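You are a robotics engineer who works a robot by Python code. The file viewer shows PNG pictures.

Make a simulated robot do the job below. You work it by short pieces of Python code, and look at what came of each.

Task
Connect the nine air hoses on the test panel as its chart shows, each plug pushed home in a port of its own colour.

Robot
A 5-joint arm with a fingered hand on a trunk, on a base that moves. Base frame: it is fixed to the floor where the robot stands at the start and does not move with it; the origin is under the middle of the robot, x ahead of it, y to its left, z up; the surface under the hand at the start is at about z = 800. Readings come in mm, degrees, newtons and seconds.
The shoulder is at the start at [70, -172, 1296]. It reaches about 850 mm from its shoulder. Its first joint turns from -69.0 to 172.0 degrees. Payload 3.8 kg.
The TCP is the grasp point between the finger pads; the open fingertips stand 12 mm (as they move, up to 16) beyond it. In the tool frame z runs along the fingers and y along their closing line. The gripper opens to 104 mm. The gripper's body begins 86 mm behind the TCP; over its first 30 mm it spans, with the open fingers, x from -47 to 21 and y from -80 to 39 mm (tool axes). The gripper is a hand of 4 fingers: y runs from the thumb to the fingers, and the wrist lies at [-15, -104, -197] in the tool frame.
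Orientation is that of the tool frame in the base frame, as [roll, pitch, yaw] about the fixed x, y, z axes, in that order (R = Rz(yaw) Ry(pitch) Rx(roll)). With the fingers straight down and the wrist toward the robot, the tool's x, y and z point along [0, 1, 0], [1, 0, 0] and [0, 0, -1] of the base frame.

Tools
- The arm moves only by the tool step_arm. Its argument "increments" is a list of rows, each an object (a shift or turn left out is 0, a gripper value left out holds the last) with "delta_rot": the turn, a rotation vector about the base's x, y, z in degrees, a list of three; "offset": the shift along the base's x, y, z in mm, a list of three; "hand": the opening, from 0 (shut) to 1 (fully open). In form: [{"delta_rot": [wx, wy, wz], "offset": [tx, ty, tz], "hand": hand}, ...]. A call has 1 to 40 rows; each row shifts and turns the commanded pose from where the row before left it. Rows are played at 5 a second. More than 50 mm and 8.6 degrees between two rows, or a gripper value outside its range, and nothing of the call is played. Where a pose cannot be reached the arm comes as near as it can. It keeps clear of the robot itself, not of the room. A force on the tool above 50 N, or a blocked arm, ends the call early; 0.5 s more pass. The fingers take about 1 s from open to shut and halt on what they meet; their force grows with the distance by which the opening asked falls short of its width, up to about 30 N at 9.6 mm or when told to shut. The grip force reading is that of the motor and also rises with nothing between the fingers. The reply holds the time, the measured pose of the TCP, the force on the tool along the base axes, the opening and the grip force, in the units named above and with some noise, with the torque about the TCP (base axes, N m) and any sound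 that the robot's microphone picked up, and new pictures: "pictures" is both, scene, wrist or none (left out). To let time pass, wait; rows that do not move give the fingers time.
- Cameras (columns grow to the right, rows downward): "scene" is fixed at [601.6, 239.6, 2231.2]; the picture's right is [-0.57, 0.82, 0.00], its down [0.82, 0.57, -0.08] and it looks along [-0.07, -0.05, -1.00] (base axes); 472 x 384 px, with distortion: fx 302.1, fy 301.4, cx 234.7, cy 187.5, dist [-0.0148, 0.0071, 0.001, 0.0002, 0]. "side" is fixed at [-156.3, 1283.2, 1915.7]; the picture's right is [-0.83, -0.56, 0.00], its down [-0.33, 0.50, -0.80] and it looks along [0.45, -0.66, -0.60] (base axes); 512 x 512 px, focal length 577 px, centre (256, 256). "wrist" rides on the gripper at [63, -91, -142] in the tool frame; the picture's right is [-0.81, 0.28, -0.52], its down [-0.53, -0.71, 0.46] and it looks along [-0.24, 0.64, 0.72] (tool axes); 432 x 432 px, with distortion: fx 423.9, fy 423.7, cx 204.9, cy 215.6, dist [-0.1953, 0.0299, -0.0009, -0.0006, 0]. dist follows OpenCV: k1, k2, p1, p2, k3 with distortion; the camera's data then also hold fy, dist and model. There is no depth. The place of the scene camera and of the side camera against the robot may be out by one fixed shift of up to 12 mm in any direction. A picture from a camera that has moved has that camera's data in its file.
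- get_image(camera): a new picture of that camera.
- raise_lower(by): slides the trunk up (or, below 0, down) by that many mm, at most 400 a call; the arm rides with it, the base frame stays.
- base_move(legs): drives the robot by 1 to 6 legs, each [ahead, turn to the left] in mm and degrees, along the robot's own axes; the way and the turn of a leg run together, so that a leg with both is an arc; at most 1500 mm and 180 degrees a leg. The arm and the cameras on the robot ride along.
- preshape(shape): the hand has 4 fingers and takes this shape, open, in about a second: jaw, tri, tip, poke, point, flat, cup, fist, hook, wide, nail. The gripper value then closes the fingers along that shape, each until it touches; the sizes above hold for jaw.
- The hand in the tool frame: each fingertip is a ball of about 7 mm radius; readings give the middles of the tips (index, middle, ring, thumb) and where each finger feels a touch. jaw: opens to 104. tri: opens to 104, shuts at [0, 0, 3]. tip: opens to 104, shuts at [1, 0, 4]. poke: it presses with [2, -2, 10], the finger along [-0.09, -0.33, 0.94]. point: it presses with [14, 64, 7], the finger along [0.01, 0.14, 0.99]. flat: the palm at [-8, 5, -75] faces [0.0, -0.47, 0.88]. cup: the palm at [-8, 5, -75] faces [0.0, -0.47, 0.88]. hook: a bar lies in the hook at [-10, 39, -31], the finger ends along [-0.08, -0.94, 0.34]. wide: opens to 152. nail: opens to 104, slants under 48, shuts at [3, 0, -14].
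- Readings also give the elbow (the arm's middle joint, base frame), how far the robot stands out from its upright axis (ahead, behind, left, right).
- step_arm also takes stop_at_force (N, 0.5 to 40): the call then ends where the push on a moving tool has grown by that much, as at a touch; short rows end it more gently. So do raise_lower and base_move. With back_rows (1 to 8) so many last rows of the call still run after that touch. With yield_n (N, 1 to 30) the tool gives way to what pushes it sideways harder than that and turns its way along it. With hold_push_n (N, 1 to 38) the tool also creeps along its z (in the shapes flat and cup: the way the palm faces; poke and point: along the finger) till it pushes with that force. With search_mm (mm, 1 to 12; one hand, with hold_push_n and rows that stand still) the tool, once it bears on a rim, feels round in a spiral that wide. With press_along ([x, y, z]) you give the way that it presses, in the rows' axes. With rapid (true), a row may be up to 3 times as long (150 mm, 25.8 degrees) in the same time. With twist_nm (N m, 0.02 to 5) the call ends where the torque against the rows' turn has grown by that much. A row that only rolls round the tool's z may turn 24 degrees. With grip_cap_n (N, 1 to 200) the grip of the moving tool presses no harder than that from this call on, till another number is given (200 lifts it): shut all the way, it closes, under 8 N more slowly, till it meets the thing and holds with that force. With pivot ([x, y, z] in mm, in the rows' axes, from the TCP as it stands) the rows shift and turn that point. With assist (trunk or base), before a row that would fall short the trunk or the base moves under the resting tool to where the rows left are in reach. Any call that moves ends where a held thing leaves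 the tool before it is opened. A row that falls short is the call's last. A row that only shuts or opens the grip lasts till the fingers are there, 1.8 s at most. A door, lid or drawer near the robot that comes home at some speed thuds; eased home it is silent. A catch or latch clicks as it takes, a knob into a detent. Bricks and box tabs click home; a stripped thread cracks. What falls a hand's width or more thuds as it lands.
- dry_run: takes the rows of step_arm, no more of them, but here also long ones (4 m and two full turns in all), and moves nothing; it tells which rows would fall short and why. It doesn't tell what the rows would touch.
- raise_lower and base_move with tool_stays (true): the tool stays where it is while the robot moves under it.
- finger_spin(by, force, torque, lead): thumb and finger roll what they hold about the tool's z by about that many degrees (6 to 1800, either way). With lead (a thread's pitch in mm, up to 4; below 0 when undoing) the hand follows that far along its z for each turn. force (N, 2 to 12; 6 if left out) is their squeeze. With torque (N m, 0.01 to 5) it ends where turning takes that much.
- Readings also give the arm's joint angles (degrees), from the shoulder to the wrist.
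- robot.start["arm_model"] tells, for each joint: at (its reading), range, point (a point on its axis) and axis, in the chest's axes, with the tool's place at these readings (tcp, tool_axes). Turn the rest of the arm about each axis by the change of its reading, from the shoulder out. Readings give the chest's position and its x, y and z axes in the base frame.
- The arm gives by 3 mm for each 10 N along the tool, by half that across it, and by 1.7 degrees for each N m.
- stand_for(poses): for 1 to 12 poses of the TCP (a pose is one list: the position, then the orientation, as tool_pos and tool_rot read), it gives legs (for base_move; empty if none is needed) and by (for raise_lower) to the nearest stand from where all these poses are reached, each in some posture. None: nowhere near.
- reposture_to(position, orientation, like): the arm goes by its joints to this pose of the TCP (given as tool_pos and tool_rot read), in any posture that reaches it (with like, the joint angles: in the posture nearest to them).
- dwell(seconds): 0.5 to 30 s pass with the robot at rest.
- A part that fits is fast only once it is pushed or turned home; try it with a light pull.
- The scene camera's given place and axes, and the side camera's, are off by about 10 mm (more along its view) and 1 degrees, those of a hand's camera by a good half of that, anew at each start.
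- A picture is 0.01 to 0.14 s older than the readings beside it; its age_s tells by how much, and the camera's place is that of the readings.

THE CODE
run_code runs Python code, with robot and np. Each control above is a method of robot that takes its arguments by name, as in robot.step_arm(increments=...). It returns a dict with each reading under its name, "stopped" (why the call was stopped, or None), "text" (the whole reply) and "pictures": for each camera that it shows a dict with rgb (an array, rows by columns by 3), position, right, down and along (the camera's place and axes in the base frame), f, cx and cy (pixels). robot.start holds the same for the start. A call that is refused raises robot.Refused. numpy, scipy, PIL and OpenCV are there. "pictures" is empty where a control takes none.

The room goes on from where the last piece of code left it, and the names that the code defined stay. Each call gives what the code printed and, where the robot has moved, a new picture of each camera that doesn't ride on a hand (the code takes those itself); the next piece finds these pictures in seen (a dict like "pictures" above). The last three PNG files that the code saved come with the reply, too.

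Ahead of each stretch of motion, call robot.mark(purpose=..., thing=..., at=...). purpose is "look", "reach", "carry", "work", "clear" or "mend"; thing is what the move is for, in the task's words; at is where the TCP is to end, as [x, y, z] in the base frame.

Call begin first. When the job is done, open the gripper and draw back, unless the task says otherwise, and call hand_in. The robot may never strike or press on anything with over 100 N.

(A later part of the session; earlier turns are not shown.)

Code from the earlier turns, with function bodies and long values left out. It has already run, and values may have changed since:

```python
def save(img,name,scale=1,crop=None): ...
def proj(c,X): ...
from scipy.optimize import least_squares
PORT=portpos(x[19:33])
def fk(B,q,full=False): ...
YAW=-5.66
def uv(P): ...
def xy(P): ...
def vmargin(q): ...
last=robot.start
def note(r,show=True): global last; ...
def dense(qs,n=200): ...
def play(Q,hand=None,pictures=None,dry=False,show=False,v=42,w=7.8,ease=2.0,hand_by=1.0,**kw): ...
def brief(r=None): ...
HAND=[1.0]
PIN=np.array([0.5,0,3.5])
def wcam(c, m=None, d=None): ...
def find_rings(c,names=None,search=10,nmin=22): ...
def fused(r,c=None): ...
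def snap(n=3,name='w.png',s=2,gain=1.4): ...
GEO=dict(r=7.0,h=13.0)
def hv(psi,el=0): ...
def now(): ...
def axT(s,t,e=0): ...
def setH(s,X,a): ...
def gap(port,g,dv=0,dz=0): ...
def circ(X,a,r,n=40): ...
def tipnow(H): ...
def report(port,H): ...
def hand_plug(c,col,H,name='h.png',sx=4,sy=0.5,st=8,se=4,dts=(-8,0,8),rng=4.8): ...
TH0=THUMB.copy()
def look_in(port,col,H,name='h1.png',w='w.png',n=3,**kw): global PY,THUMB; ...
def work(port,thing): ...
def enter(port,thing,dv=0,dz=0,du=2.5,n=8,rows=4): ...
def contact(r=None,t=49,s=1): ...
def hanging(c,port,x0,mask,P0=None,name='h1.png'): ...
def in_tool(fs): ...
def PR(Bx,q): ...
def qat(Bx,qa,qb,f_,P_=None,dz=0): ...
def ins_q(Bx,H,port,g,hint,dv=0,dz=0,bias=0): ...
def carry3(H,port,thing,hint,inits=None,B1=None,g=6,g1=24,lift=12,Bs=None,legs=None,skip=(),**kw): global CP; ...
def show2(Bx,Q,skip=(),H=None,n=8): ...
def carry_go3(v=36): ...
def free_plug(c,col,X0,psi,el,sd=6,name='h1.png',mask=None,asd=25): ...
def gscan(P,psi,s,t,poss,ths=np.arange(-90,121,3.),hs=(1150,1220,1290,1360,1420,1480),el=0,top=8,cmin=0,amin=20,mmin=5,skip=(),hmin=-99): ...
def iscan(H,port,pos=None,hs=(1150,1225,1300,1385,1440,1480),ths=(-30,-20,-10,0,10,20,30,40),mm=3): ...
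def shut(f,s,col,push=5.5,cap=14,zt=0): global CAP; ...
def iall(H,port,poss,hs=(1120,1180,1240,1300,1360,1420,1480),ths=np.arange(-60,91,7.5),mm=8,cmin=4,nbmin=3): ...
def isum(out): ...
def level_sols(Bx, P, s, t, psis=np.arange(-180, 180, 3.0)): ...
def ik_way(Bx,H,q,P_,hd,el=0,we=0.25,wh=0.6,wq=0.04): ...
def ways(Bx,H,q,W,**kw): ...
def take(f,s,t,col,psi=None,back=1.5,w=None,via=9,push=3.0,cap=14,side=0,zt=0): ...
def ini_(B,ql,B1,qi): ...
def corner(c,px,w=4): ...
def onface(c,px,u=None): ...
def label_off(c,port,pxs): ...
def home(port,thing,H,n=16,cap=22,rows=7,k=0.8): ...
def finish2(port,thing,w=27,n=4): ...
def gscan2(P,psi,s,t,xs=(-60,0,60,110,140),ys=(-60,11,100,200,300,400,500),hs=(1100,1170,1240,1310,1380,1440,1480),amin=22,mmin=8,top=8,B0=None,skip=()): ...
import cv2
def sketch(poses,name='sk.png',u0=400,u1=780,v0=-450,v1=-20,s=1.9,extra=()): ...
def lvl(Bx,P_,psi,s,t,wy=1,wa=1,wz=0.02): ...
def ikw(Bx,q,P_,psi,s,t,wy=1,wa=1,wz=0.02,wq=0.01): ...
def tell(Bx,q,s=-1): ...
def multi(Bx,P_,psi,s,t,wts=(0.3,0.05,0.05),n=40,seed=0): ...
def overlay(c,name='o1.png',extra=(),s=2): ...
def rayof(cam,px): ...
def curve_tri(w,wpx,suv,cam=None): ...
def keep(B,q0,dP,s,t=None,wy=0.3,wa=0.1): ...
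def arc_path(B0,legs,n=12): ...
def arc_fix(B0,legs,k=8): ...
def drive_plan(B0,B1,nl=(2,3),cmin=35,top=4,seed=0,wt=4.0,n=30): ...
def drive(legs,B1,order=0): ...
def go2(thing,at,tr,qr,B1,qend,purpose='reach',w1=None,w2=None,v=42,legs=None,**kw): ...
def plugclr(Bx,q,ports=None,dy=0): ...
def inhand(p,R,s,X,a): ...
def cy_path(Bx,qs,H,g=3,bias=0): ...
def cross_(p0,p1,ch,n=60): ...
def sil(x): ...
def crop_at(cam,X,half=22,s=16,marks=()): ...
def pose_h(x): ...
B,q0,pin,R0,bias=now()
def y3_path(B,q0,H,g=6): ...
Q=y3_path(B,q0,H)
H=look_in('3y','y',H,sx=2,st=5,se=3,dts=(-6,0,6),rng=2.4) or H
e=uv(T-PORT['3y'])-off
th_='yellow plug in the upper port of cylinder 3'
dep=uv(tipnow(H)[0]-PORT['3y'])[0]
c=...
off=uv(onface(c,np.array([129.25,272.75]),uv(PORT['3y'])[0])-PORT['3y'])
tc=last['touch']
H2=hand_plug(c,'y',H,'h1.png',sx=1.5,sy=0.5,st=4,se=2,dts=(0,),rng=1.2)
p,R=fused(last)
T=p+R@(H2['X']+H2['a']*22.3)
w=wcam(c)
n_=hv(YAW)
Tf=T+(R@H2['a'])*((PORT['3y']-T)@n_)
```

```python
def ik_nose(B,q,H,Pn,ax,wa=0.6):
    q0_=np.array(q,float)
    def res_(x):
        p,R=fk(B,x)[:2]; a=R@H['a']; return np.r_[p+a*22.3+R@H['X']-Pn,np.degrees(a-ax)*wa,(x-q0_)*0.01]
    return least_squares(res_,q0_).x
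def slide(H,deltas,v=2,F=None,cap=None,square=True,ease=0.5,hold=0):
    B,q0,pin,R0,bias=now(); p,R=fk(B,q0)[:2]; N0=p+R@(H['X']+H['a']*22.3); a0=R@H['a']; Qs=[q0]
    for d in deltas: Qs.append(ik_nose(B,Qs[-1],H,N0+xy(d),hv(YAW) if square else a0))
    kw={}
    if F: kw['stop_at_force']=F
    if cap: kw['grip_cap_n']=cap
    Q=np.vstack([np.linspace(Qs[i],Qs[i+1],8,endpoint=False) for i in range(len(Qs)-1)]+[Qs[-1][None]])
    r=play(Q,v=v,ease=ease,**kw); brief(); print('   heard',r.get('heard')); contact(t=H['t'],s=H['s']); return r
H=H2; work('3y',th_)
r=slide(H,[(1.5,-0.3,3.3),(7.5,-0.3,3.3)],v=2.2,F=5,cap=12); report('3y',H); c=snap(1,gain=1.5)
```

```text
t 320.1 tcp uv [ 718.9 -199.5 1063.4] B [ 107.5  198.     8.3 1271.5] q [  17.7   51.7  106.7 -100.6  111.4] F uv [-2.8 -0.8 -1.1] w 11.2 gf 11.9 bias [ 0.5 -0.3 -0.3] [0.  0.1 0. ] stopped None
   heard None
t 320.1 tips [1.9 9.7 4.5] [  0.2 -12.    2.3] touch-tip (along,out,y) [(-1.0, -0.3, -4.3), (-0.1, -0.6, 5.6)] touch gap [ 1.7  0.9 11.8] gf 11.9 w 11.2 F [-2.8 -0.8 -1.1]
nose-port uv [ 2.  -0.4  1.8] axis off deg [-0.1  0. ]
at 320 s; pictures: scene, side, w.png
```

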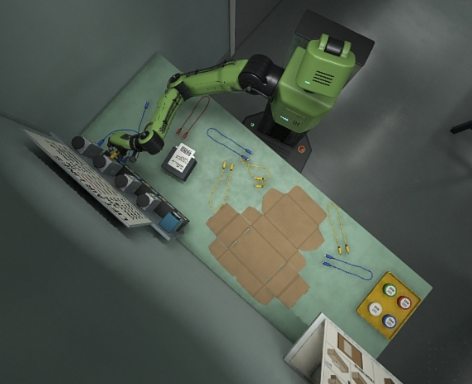

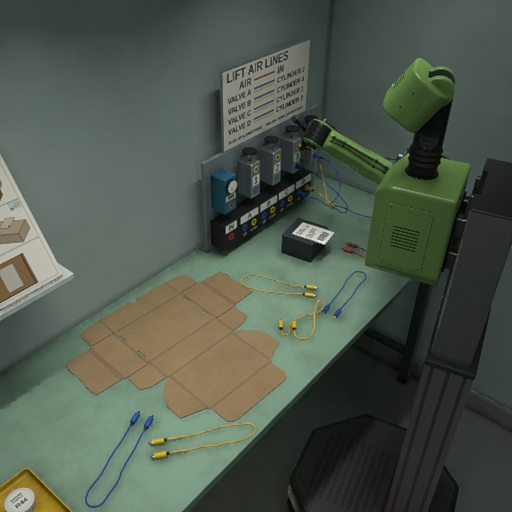

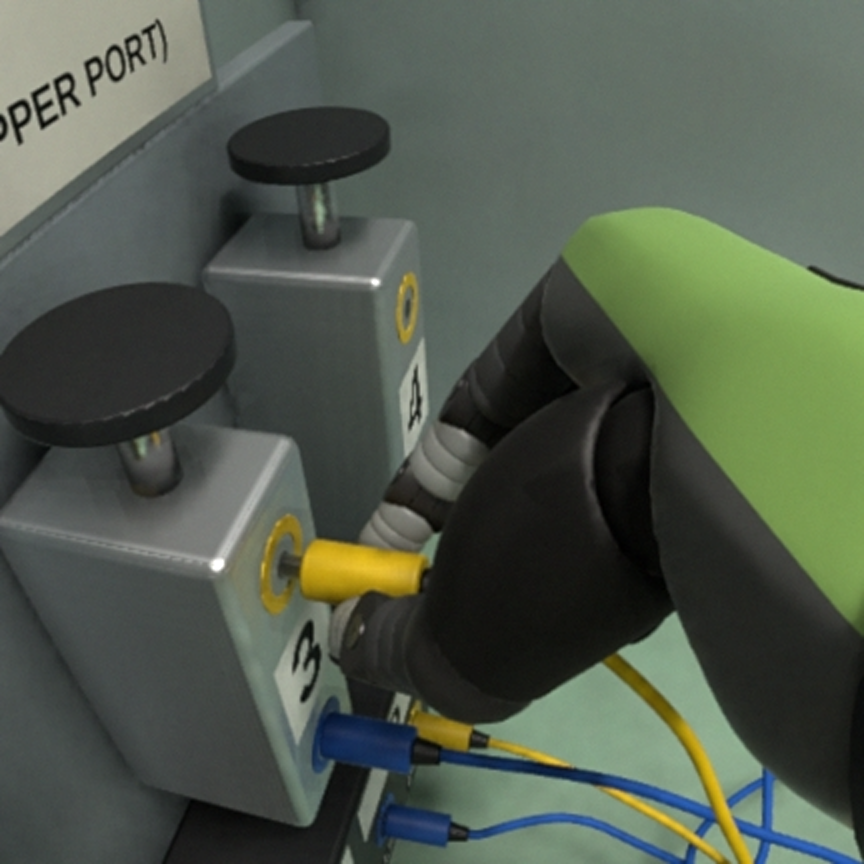

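```python
r=slide(H,[(4,0,0.5),(12,0,1.4)],v=2.2,F=18,cap=24); report('3y',H); print(r['stopped']); c=snap(1,gain=1.5)
```

```text
t 321.8 tcp uv [ 724.5 -200.  1065. ] B [ 105.   198.2    8.3 1271.4] q [  20.    50.4  104.4 -100.1  110. ] F uv [-16.5  -1.7  -2.5] w 8.8 gf 24.0 bias [-0.1 -0.8  1.5] [-0.1 -0.2 -0. ] stopped None
   heard None
t 321.8 tips [ 1.6 11.7  3.8] [-2.5 -9.8  1.4] touch-tip (along,out,y) [(-0.8, -0.2, -3.3), (-0.1, -0.5, 3.8)] touch gap [ 4.  -0.3 14.4] gf 24.0 w 8.8 F [-16.5  -1.7  -2.5]
nose-port uv [ 7.7 -0.9  2.8] axis off deg [-0.2 -0. ]
None
at 322 s; pictures: scene, side, w.png
```

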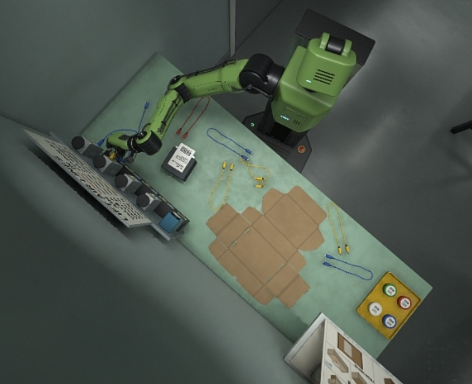

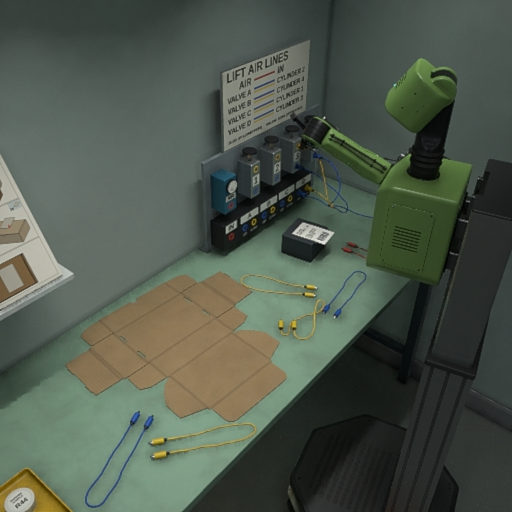

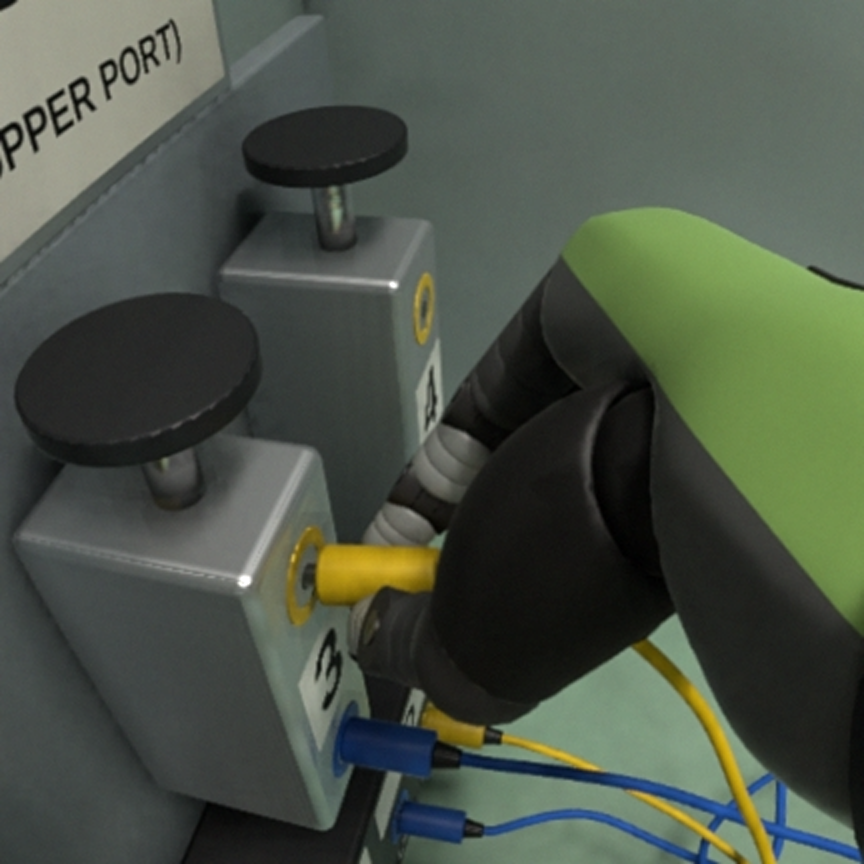

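```python
w=wcam(c); off=uv(onface(c,np.array([153.6,288.0]),uv(PORT['3y'])[0])-PORT['3y']); print(off.round(1)); P0=PORT['3y']+xy(off)
fs=hanging(c,'3y',(4.5,0,0,5,3),TH0+[7,-2],P0=P0); Hh=in_tool(fs); print(round(Hh['t']),round(Hh['e']))
save(np.clip(c['rgb'].astype(float)*1.5,0,255).astype(np.uint8),'o2.png',9,(135,250,230,330))
```

```text
[ 0.  -0.6 -0.8]
3y depth, dv, dz, angles (array([ 4.6, -0.2,  0.2,  5. , -3.8]), array([0.5, 0.3, 0.3, 2.4, 2.8]), 47, 48, 0.3)
centre in tool [1.2 1.7 2.5] along -0.4 out -1.2 y at pinch 1.7
41 -8
at 322 s; pictures: h1.png, o2.png
```

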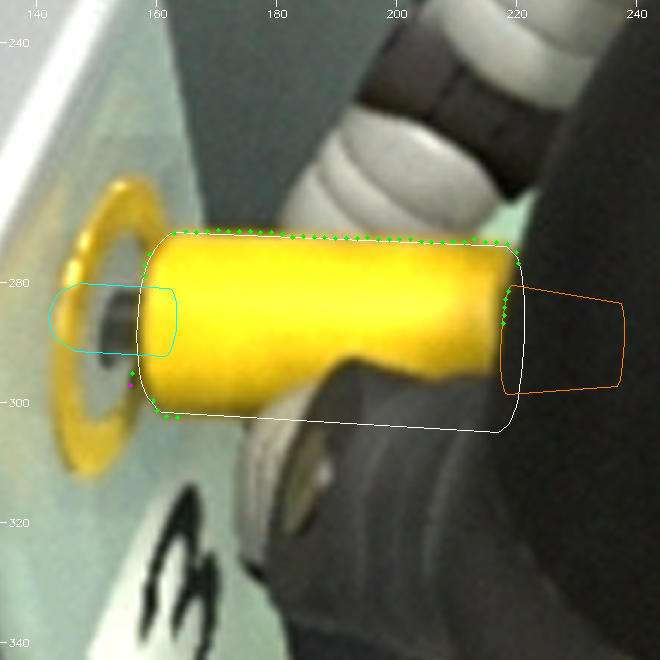

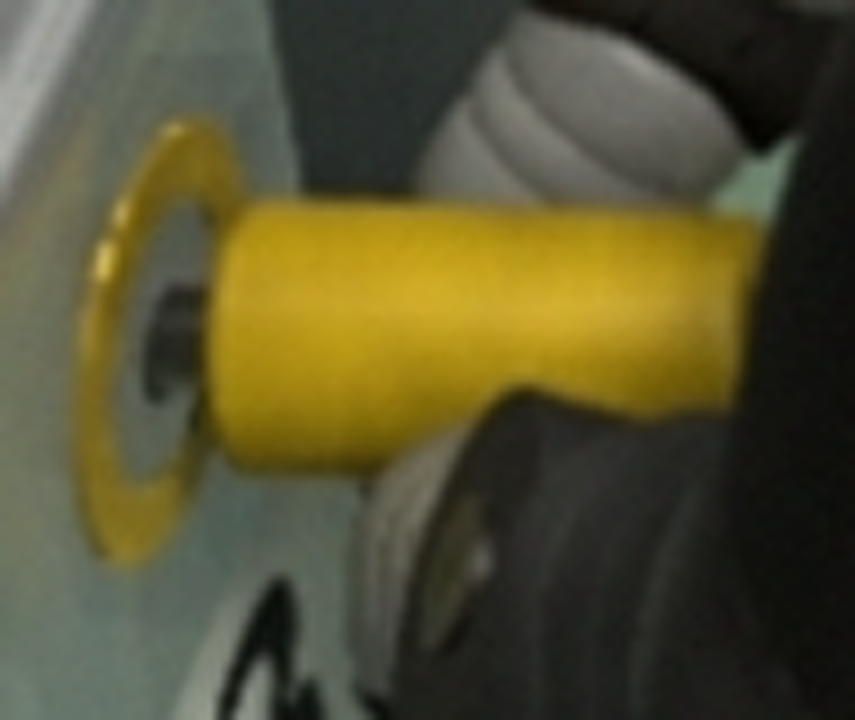

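```python
r=slide(H,[(0.6,1.9,-0.9),(3.5,2.1,-0.9)],v=1.6,F=7,cap=26,square=False); report('3y',H); print(r['stopped']); c=snap(1,gain=1.5)
```

```text
t 322.9 tcp uv [ 728.1 -198.9 1064.4] B [ 104.6  197.6    8.3 1269.6] q [  21.3   49.7  103.3 -100.3  109.5] F uv [-18.2  -5.1  -2. ] w 8.8 gf 26.3 bias [0.3 0.4 2.2] [ 0.1 -0.1 -0. ] stopped None
   heard None
t 322.9 tips [ 1.  12.   3.3] [-5.8 -8.3 -0.2] touch-tip (along,out,y) [(-0.7, -0.6, -4.5), (0.3, -2.1, 5.0)] touch gap [ 6.5  0.1 10.8] gf 26.3 w 8.8 F [-18.2  -5.1  -2. ]
nose-port uv [11.3 -0.3  1.9] axis off deg [-0.6 -0.2]
None
at 323 s; pictures: scene, side, w.png
```

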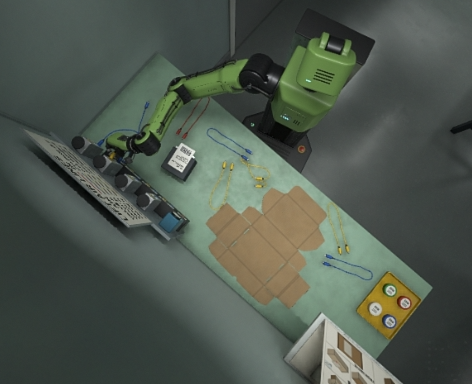

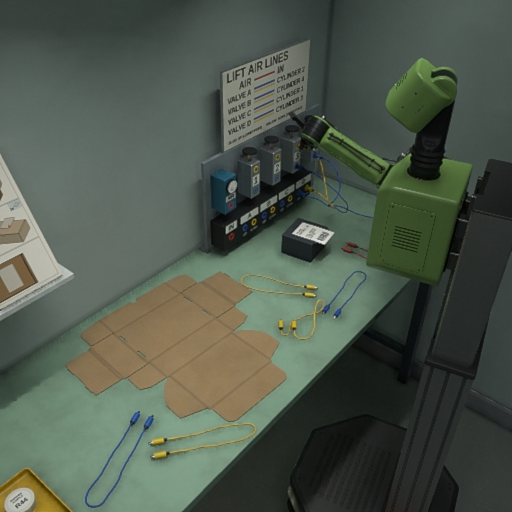

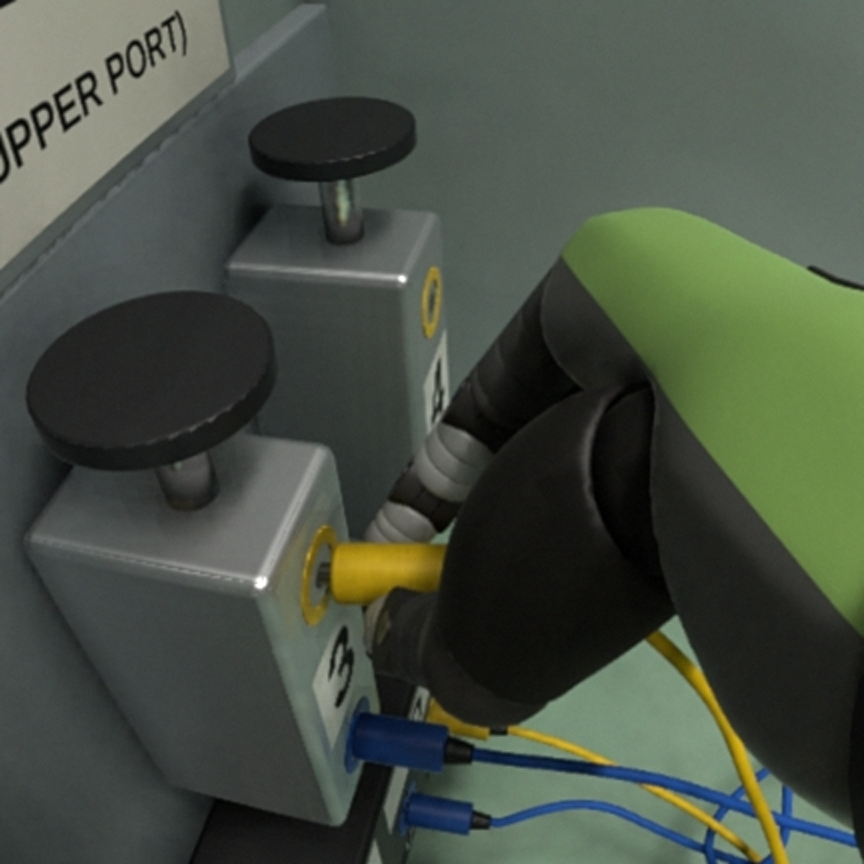

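```python
robot.mark(purpose='mend',thing=th_,at=[float(v) for v in gap('3y',22).round(0)])
r=slide(H,[(-9.5,-1.2,0)],v=5,cap=20,square=False); c=snap(1,gain=1.5,name='o1.png')
Fu=uv(r['ft_force'])[0]; print(Fu)
r=note(robot.step_arm(increments=[{'hand':21/104},{}],grip_cap_n=200),False); HAND[0]=21/104; brief(); c=snap(3,gain=1.5)
save(np.clip(c['rgb'].astype(float)*1.5,0,255).astype(np.uint8),'o2.png',9,(125,250,230,330))
```

```text
t 323.7 tcp uv [ 725.6 -199.1 1063.9] B [ 108.2  196.9    8.4 1270.3] q [  19.5   50.7  105.  -100.4  110.5] F uv [-3.5 -3.6 -1.6] w 8.6 gf 20.7 bias [-0.5  0.1  1.1] [ 0.1 -0.1 -0. ] stopped None
   heard None
t 323.7 tips [ 1.  12.   3.3] [-3.7 -9.2  1.4] touch-tip (along,out,y) [(0.6, -0.8, -3.4), (0.8, -1.6, 5.2)] touch gap [ 4.7 -0.6 12.6] gf 20.7 w 8.6 F [-3.5 -3.6 -1.6]
-3.466907897400666
t 326.4 tcp uv [ 725.4 -199.1 1063.4] B [ 108.7  198.2    8.3 1270.6] q [  19.4   50.7  105.  -100.4  110.6] F uv [ 0.3  0.2 -0.7] w 21.3 gf 0.1 bias [-0.4 -0.5  1.1] [ 0.  -0.1 -0. ] stopped None
at 326 s; pictures: scene, side, o1.png, w.png, o2.png
```

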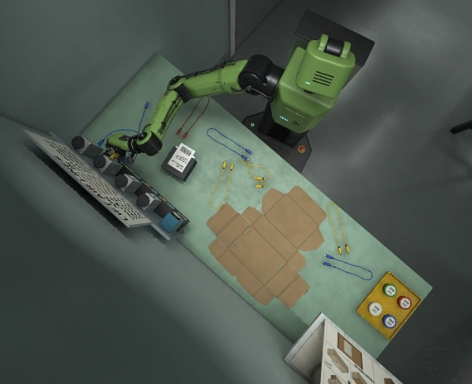

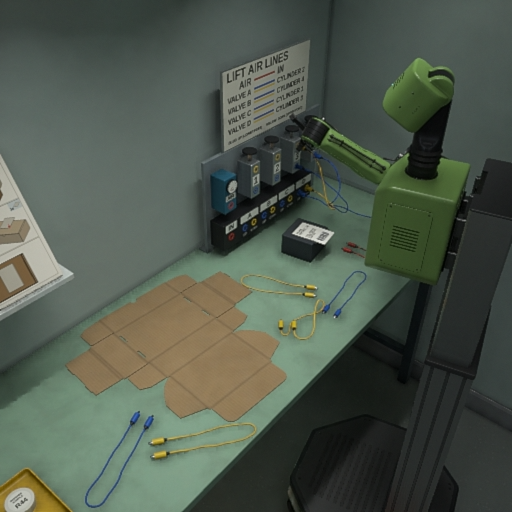

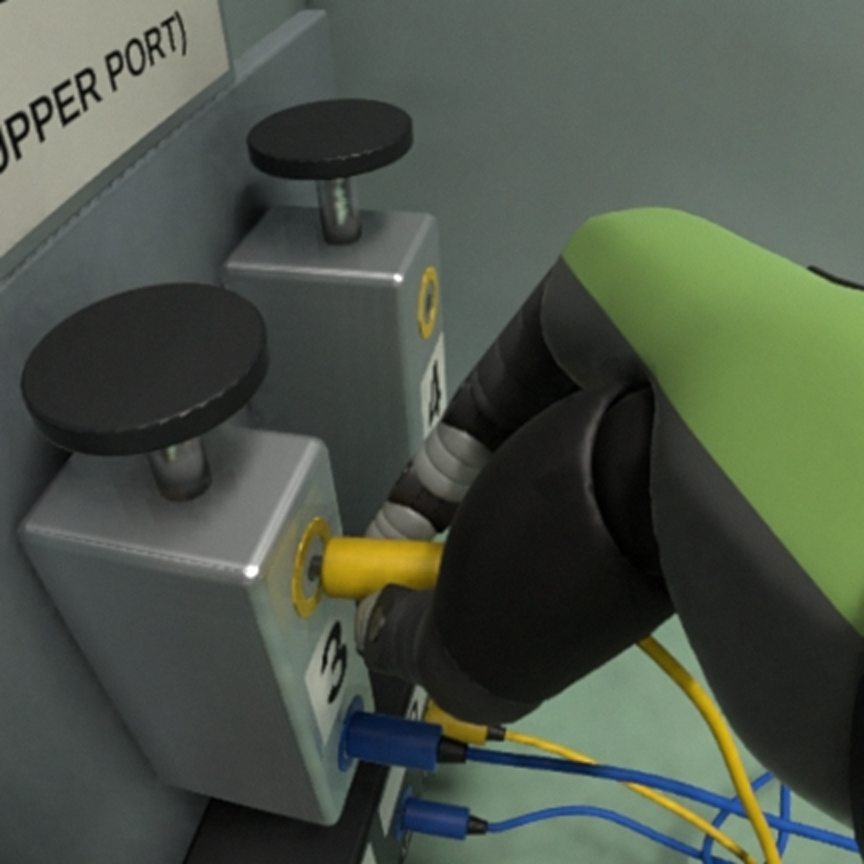

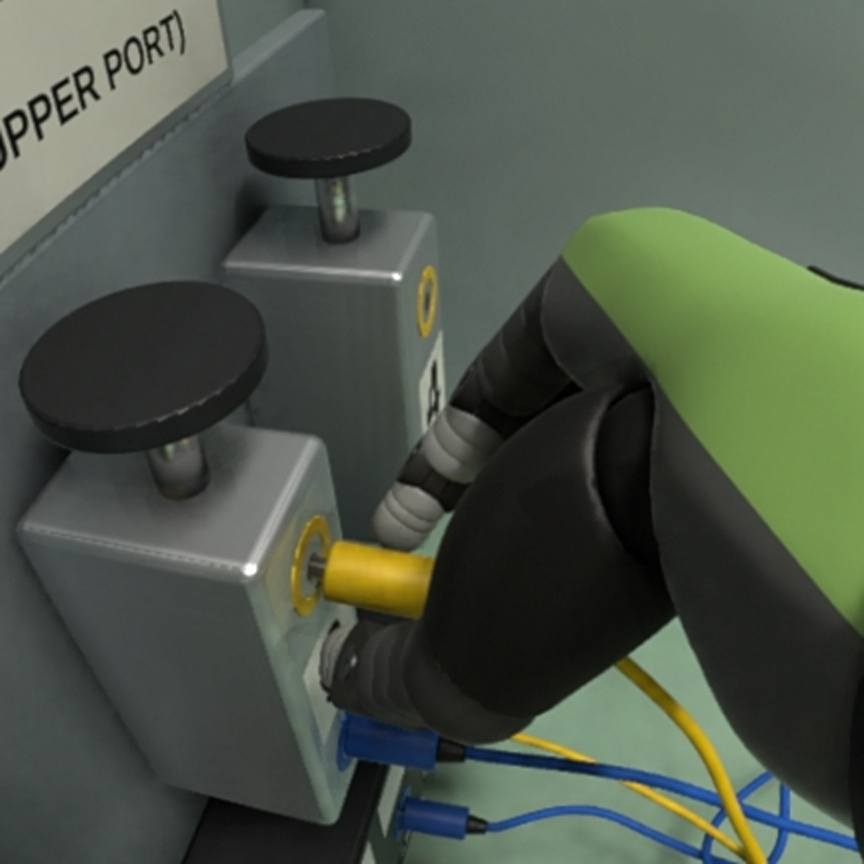

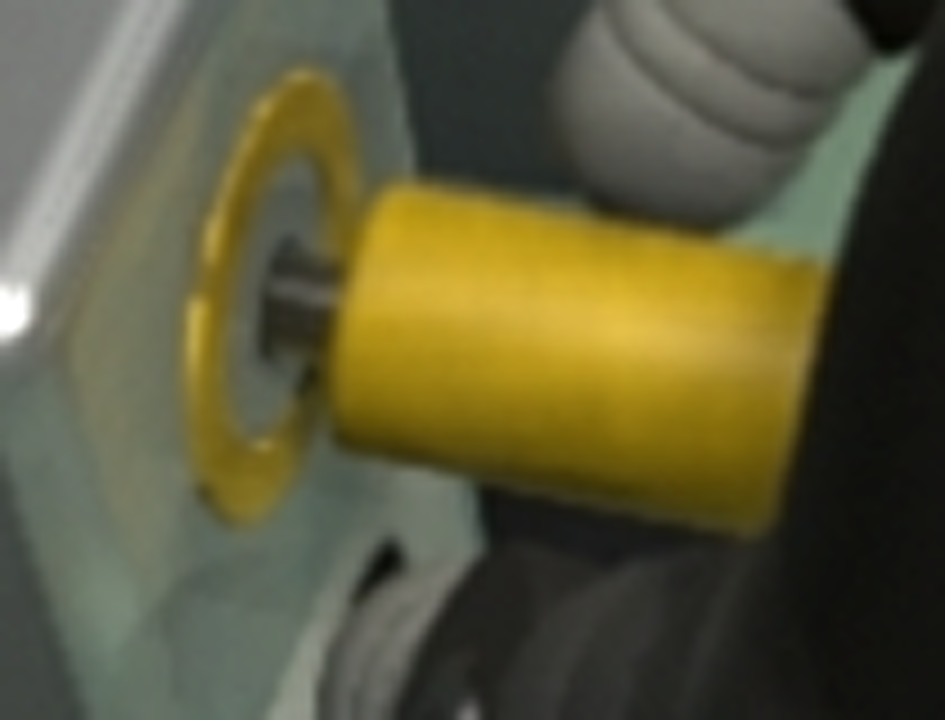

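```python
off=uv(onface(c,np.array([155.6,282.7]),uv(PORT['3y'])[0])-PORT['3y']); print(off.round(1)); P0=PORT['3y']+xy(off)
fs=hanging(c,'3y',(4.5,0,0,0,3),TH0+[-2,12],P0=P0); Hh=in_tool(fs); print(round(Hh['t']),round(Hh['e'])); c_a=c
B,q0,pin,R0,bias=now(); Hn=setH(1,PIN+axT(1,57)*4.5+[0,-0.3,0],axT(1,57))
p,R=fk(B,q0)[:2]; pf,Rf=fused(last); Nose=fs['X']+fs['a']*22.3-(pf-p)
q1=ik_nose(B,q0,Hn,Nose,hv(YAW,2)); qm=qat(B,q0,q1,0.5,uv((pin+PR(B,q1)[0])/2)); Q=dense([q0,qm,q1],30)
for q in Q[::7]: print(tell(B,q,1),plugclr(B,q,['3b']))
```

```text
[ 0.  -0.4  0.8]
3y depth, dv, dz, angles (array([ 3.5,  0.1, -0.1, -5.6, -6.4]), array([1.6, 0.3, 0.4, 7.2, 8.4]), 42, 45, 0.43)
centre in tool [ 2.1 -1.5 -2.1] along -2.9 out -5.0 y at pinch -1.4
45 3
[ 728. -199. 1060.] q [  19.   51.  105. -100.  111.] hd/t/roll [-8.  37.9  5.6] {'cyl2_hand': 55, 'cap2_hand': 58, 'cyl3_hand': 22, 'cap3_hand': 30} [6, 119, 61] {'face': 7.7}
[ 727. -199. 1061.] q [ 14.  53. 108. -96. 119.] hd/t/roll [-8.4 44.2  5.2] {'cyl2_hand': 58, 'cyl3_hand': 26, 'cap3_hand': 35} [7, 129, 62] {'face': 9.1}
[ 725. -199. 1061.] q [  9.  56. 110. -91. 128.] hd/t/roll [-8.3 49.7  4.5] {'cyl3_hand': 30, 'cap3_hand': 39} [9, 139, 63] {'face': 11.1}
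[ 723. -200. 1061.] q [  4.  60. 112. -87. 136.] hd/t/roll [-7.5 54.4  3.5] {'cyl3_hand': 33, 'cap3_hand': 42} [12, 150, 63] {'face': 13.2}
[ 722. -199. 1062.] q [ -2.  64. 113. -82. 145.] hd/t/roll [-6.  58.5  2.4] {'cyl3_hand': 35, 'cap3_hand': 44} [13, 160, 64] {'face': 14.8}
at 326 s; pictures: h1.png
```

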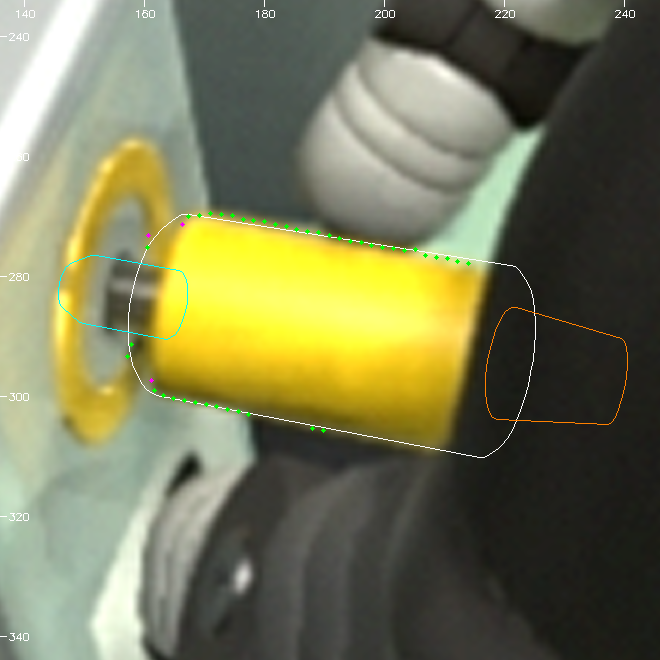

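```python
def hang_fit(views,els=(0,5,10),x0=(4,0,0,0)):
    out={}
    for el in els:
        def res_(z):
            x=z-10; a=hv(YAW+x[3],el); r_=[x[1]/1.2,x[2]/1.2]
            for w_,P0_,pts_ in views:
                X=P0_+xy([0,x[1],x[2]])+a*(x[0]-22.3); Pp=np.vstack([circ(X+a*GEO['h'],a,GEO['r'],80),circ(X-a*GEO['h'],a,GEO['r'],80)]); Hl=cv2.convexHull(proj(w_,Pp).astype(np.float32))
                r_+=[cv2.pointPolygonTest(Hl,(float(p[0]),float(p[1])),True) for p in pts_]
            return np.array(r_)
        o=least_squares(res_,np.array(x0)+10.,diff_step=3e-3); x=o.x-10; a=hv(YAW+x[3],el); X=views[-1][1]+xy([0,x[1],x[2]])+a*(x[0]-22.3); print('el',el,x.round(1),'cost %.2f'%o.cost,end=' '); out[el]=dict(X=X,a=a); in_tool(out[el])
    return out
im=c['rgb'].astype(float); Yc=(im[...,0]+im[...,1])/2-im[...,2]
pa=np.array([cross_((x,262+(x-170)*0.18),(x,278+(x-170)*0.18),Yc) for x in (170,178,186,194,202,210)]+[cross_((x,307+(x-165)*0.22),(x,292+(x-165)*0.22),Yc) for x in (165,173,181,189,197,205)]+[cross_((157,y),(168,y+1),Yc) for y in (281,284,287)]); print(pa.round(1).tolist())
Va=(wcam(c),P0,pa); HF=hang_fit([Va]); fs=HF[5]
Nose=fs['X']+fs['a']*22.3-(pf-p); q1=ik_nose(B,q0,Hn,Nose,hv(YAW,2)); qm=qat(B,q0,q1,0.5,uv((pin+PR(B,q1)[0])/2)); print(tell(B,q1,1))
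robot.mark(purpose='reach',thing=th_,at=[float(v) for v in fk(B,q1)[0].round(0)])
r=play(dense([q0,qm,q1],30),v=10,w=6,ease=1); brief(); c=snap(3,gain=1.5)
save(np.clip(c['rgb'].astype(float)*1.5,0,255).astype(np.uint8),'o2.png',9,(125,250,230,330))
```

```text
[[170.0, 270.4], [178.0, 271.6], [186.0, 273.6], [194.0, 275.0], [202.0, 276.2], [210.0, 277.6], [165.0, 297.8], [173.0, 299.6], [181.0, 301.1], [189.0, 302.9], [197.0, 304.9], [205.0, 306.9], [162.8, 281.5], [162.2, 284.5], [161.7, 287.4]]
el 0 [ 4.  -1.2 -1.  -2.2] cost 8.15 centre in tool [-0.7  0.9  0.3] along -2.9 out -1.8 y at pinch 0.9
el 5 [ 4.8 -1.1 -0.8  1.5] cost 6.66 centre in tool [-0.8  1.8  2. ] along -2.0 out -0.5 y at pinch 1.6
el 10 [ 5.5 -1.  -0.7  5.3] cost 5.44 centre in tool [-0.8  2.6  3.7] along -1.4 out 0.7 y at pinch 2.4
[ 722. -200. 1061.] q [ -2.  64. 113. -81. 146.] hd/t/roll [-5.7 59.   2.3] {'cyl3_hand': 35, 'cap3_hand': 44} [13, 161, 63]
t 327.9 tcp uv [ 718.5 -199.7 1065.8] B [ 108.7  198.2    8.3 1270.6] q [ -1.9  64.2 113.1 -81.3 145.4] F uv [-0.3 -0.  -0.5] w 21.3 gf 0.1 bias [-0.7 -0.8  1. ] [0.  0.  0.1] stopped None
at 328 s; pictures: scene, side, w.png, o2.png
```

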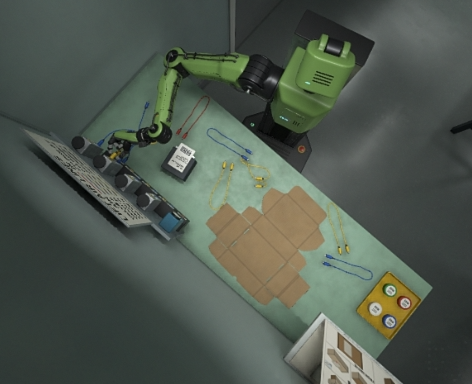

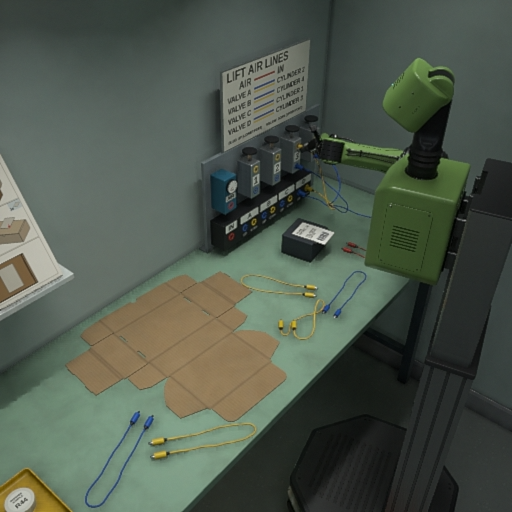

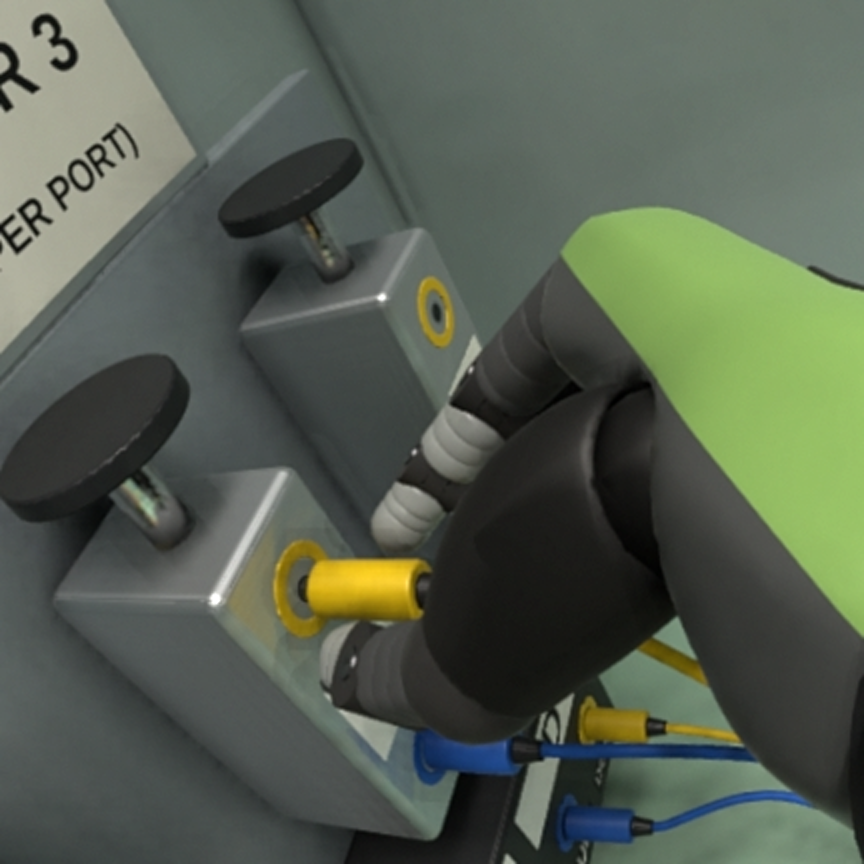

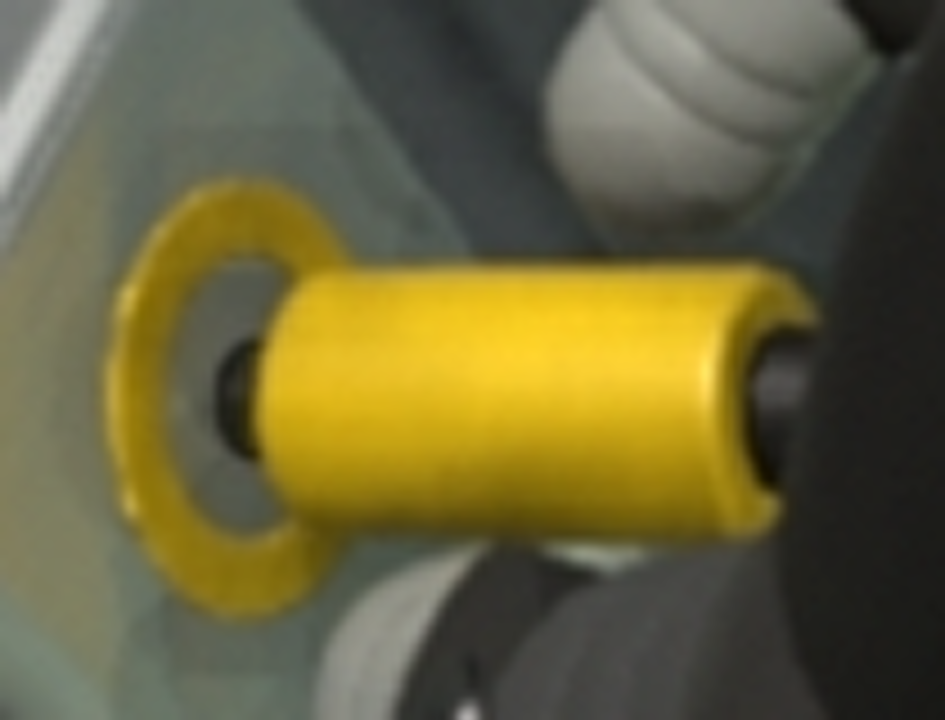

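```python
w=wcam(c); rg=find_rings(c); print({k:(uv(f_['X']-PORT[k]).round(1).tolist(),f_['n']) for k,f_ in rg.items()})
offb=uv(onface(c,np.array([152.6,293.9]),uv(PORT['3y'])[0])-PORT['3y']); print(offb.round(1)); Pb=PORT['3y']+xy(offb)
im=c['rgb'].astype(float); Yc=(im[...,0]+im[...,1])/2-im[...,2]
pb=np.array([cross_((x,273),(x,285),Yc) for x in (168,176,184,192,200,206)]+[cross_((x,314),(x,302),Yc) for x in (167,175,183,191,199,206)]+[cross_((149,y),(159,y),Yc) for y in (291,294,297)]); print(pb.round(1).tolist())
HF=hang_fit([Va,(w,Pb,pb)],els=(-5,0,4,8,12,16))
for e0 in (0,8):
    fs=hanging(c,'3y',(4.5,0,0,0,e0),TH0+[-2,14],P0=Pb); in_tool(fs)
```

```text
{'3y': ([-0.0, -1.5, 0.2], 36), '4y': ([-0.0, -2.9, 0.0], 26)}
[ 0.  -1.6 -0.1]
[[168.0, 279.9], [176.0, 279.7], [184.0, 279.7], [192.0, 279.7], [200.0, 279.7], [206.0, 279.3], [167.0, 307.1], [175.0, 307.1], [183.0, 307.7], [191.0, 308.3], [199.0, 308.5], [206.0, 308.7], [153.4, 291.0], [153.1, 294.0], [153.1, 297.0]]
el -5 [ 3.1 -1.4 -1.2 -5.6] cost 17.28 centre in tool [0.9 0.5 6.2] along 2.6 out 0.8 y at pinch 0.3
el 0 [ 4.1 -1.1 -1.  -1.9] cost 14.00 centre in tool [0.1 1.5 7.6] along 3.4 out 2.5 y at pinch 1.4
el 4 [ 4.7 -0.9 -0.6  1.1] cost 11.74 centre in tool [-0.4  2.2  8.7] along 3.6 out 3.7 y at pinch 2.3
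el 8 [ 5.3 -0.7 -0.4  4.1] cost 9.92 centre in tool [-0.8  2.8  9.7] along 3.8 out 5.0 y at pinch 3.1
el 12 [ 5.8 -0.5 -0.1  7.2] cost 8.44 centre in tool [-1.1  3.4 10.9] along 3.8 out 6.2 y at pinch 3.9
el 16 [ 6.  -0.3  0.4  9.8] cost 8.20 centre in tool [-1.3  3.8 11.6] along 3.5 out 7.1 y at pinch 4.4
3y depth, dv, dz, angles (array([ 3.6, -0.3,  0.3,  0.2,  3.6]), array([0.4, 0.3, 0.3, 0.6, 0.8]), 67, 67, 0.22)
centre in tool [0.2 1.3 8.1] along 3.6 out 2.8 y at pinch 1.3
3y depth, dv, dz, angles (array([ 3.8, -0.1,  0.1,  1.1,  3.5]), array([0.4, 0.3, 0.3, 0.6, 0.8]), 58, 59, 0.16)
centre in tool [0.2 1.5 8.3] along 3.8 out 3.0 y at pinch 1.5
at 328 s; pictures: h1.png
```

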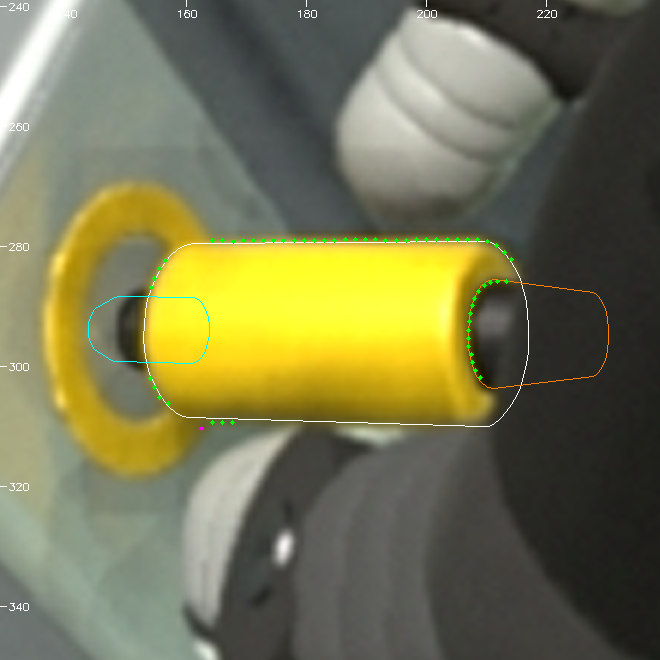

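```python
B,q0,pin,R0,bias=now(); p,R=fused(last); at=R.T@fs['a']; dn=np.cross(at,[0,1,0]); dn*=np.sign(dn[2]); d_=(fs['X']-fs['a']*4.5+R@dn*0.1)-(p+R@(PIN+[0,-0.3,0])); print('move',uv(d_).round(1))
q1=ikw(B,q0,uv(pin+d_),-5.6,1,59,0.01,0.2,0.2); r=play(dense([q0,q1],10),v=5,ease=0.5); brief(); c=snap(2,gain=1.5); rg=find_rings(c); Pb=rg['3y']['X'] if '3y' in rg else Pb
fs=hanging(c,'3y',(3.7,0,0,0.6,3.5),TH0+[-2,14],P0=Pb); H=in_tool(fs)
```

```text
move [-0.5 -2.  -3.1]
t 329.1 tcp uv [ 719.4 -201.9 1061.4] B [ 108.7  198.2    8.3 1270.6] q [ -2.4  64.4 112.7 -80.6 145.9] F uv [ 0.2 -0.6 -0.7] w 21.3 gf 0.0 bias [-0.  -1.3 -0.6] [0.1 0.  0. ] stopped None
3y depth, dv, dz, angles (array([ 3.6,  0.1, -0. ,  0.8,  2.9]), array([0.4, 0.3, 0.3, 0.7, 0.7]), 73, 74, 0.21)
centre in tool [ 3.6 -2.1  5.3] along 3.3 out -1.5 y at pinch -2.1
at 329 s; pictures: scene, side, w.png, h1.png
```

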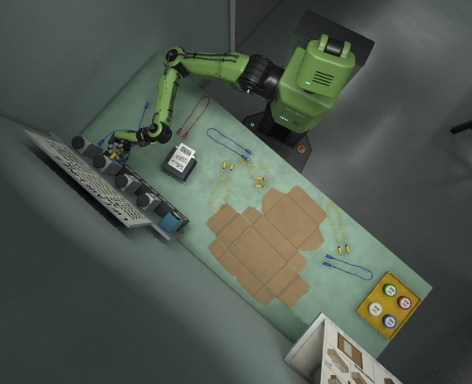

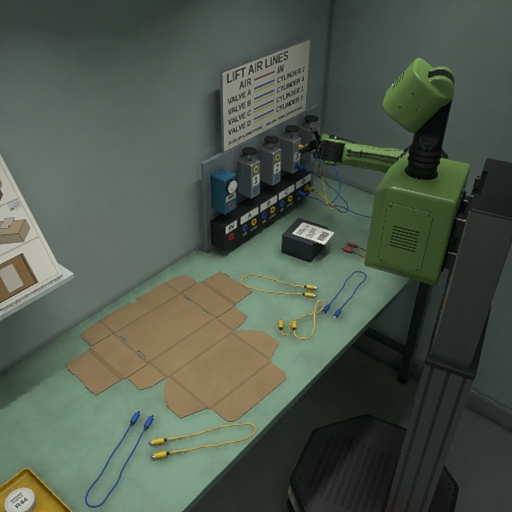

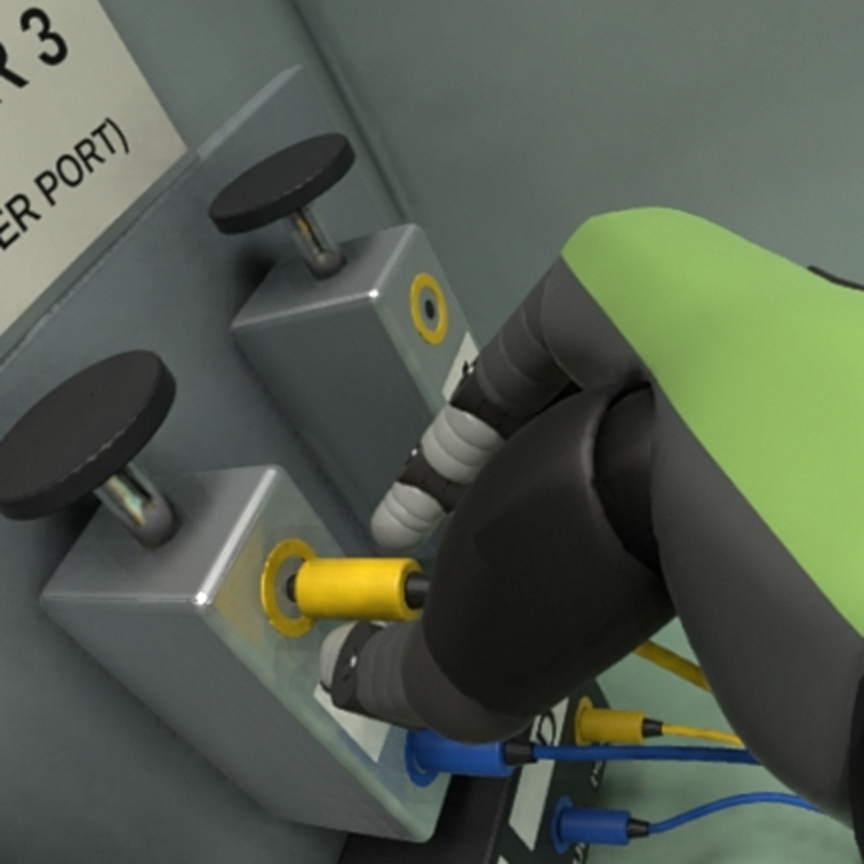

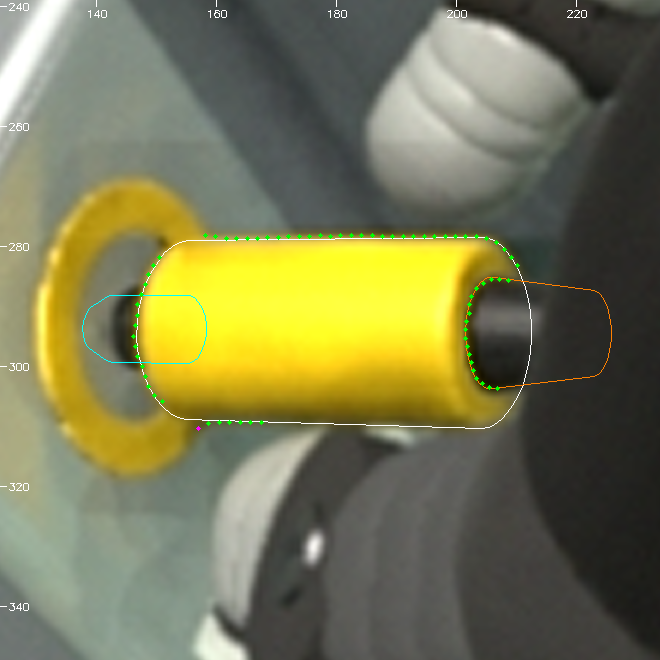

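```python
H=setH(1,np.array([3.1,-1.0,5.9]),axT(1,56))
r=note(robot.step_arm(increments=[{'hand':0.0,'offset':list(xy([0,0.6,0.3]))},{}],grip_cap_n=14),False); HAND[0]=0; CAP=14; brief(); contact(t=56,s=1)
c=snap(1,gain=1.5); fs=hanging(c,'3y',(3.7,0,0,0.6,3.0),TH0+[0,-1],P0=Pb); Hh=in_tool(fs)
```

```text
t 330.6 tcp uv [ 717.7 -201.2 1061.7] B [ 108.5  197.3    8.3 1270.6] q [ -2.5  64.4 112.8 -80.9 146.1] F uv [-1.4 -3.4 -0.8] w 7.7 gf 13.6 bias [-0.3  0.9  0.3] [-0.   0.1  0. ] stopped None
t 330.6 tips [5.1 9.6 5.9] [ -1.  -12.3   2.5] touch-tip (along,out,y) [(-0.6, -0.6, -3.4), (-0.1, -1.4, 5.7)] touch gap [ 5.8 -2.4 12.8] gf 13.6 w 7.7 F [-1.4 -3.4 -0.8]
3y depth, dv, dz, angles (array([4.1, 0.1, 0. , 5.2, 2. ]), array([0.6, 0.3, 0.4, 1.3, 1.3]), 49, 49, 0.25)
centre in tool [ 5.  -0.6  6.9] along 5.4 out -1.8 y at pinch -0.1
at 331 s; pictures: scene, side, w.png, h1.png
```

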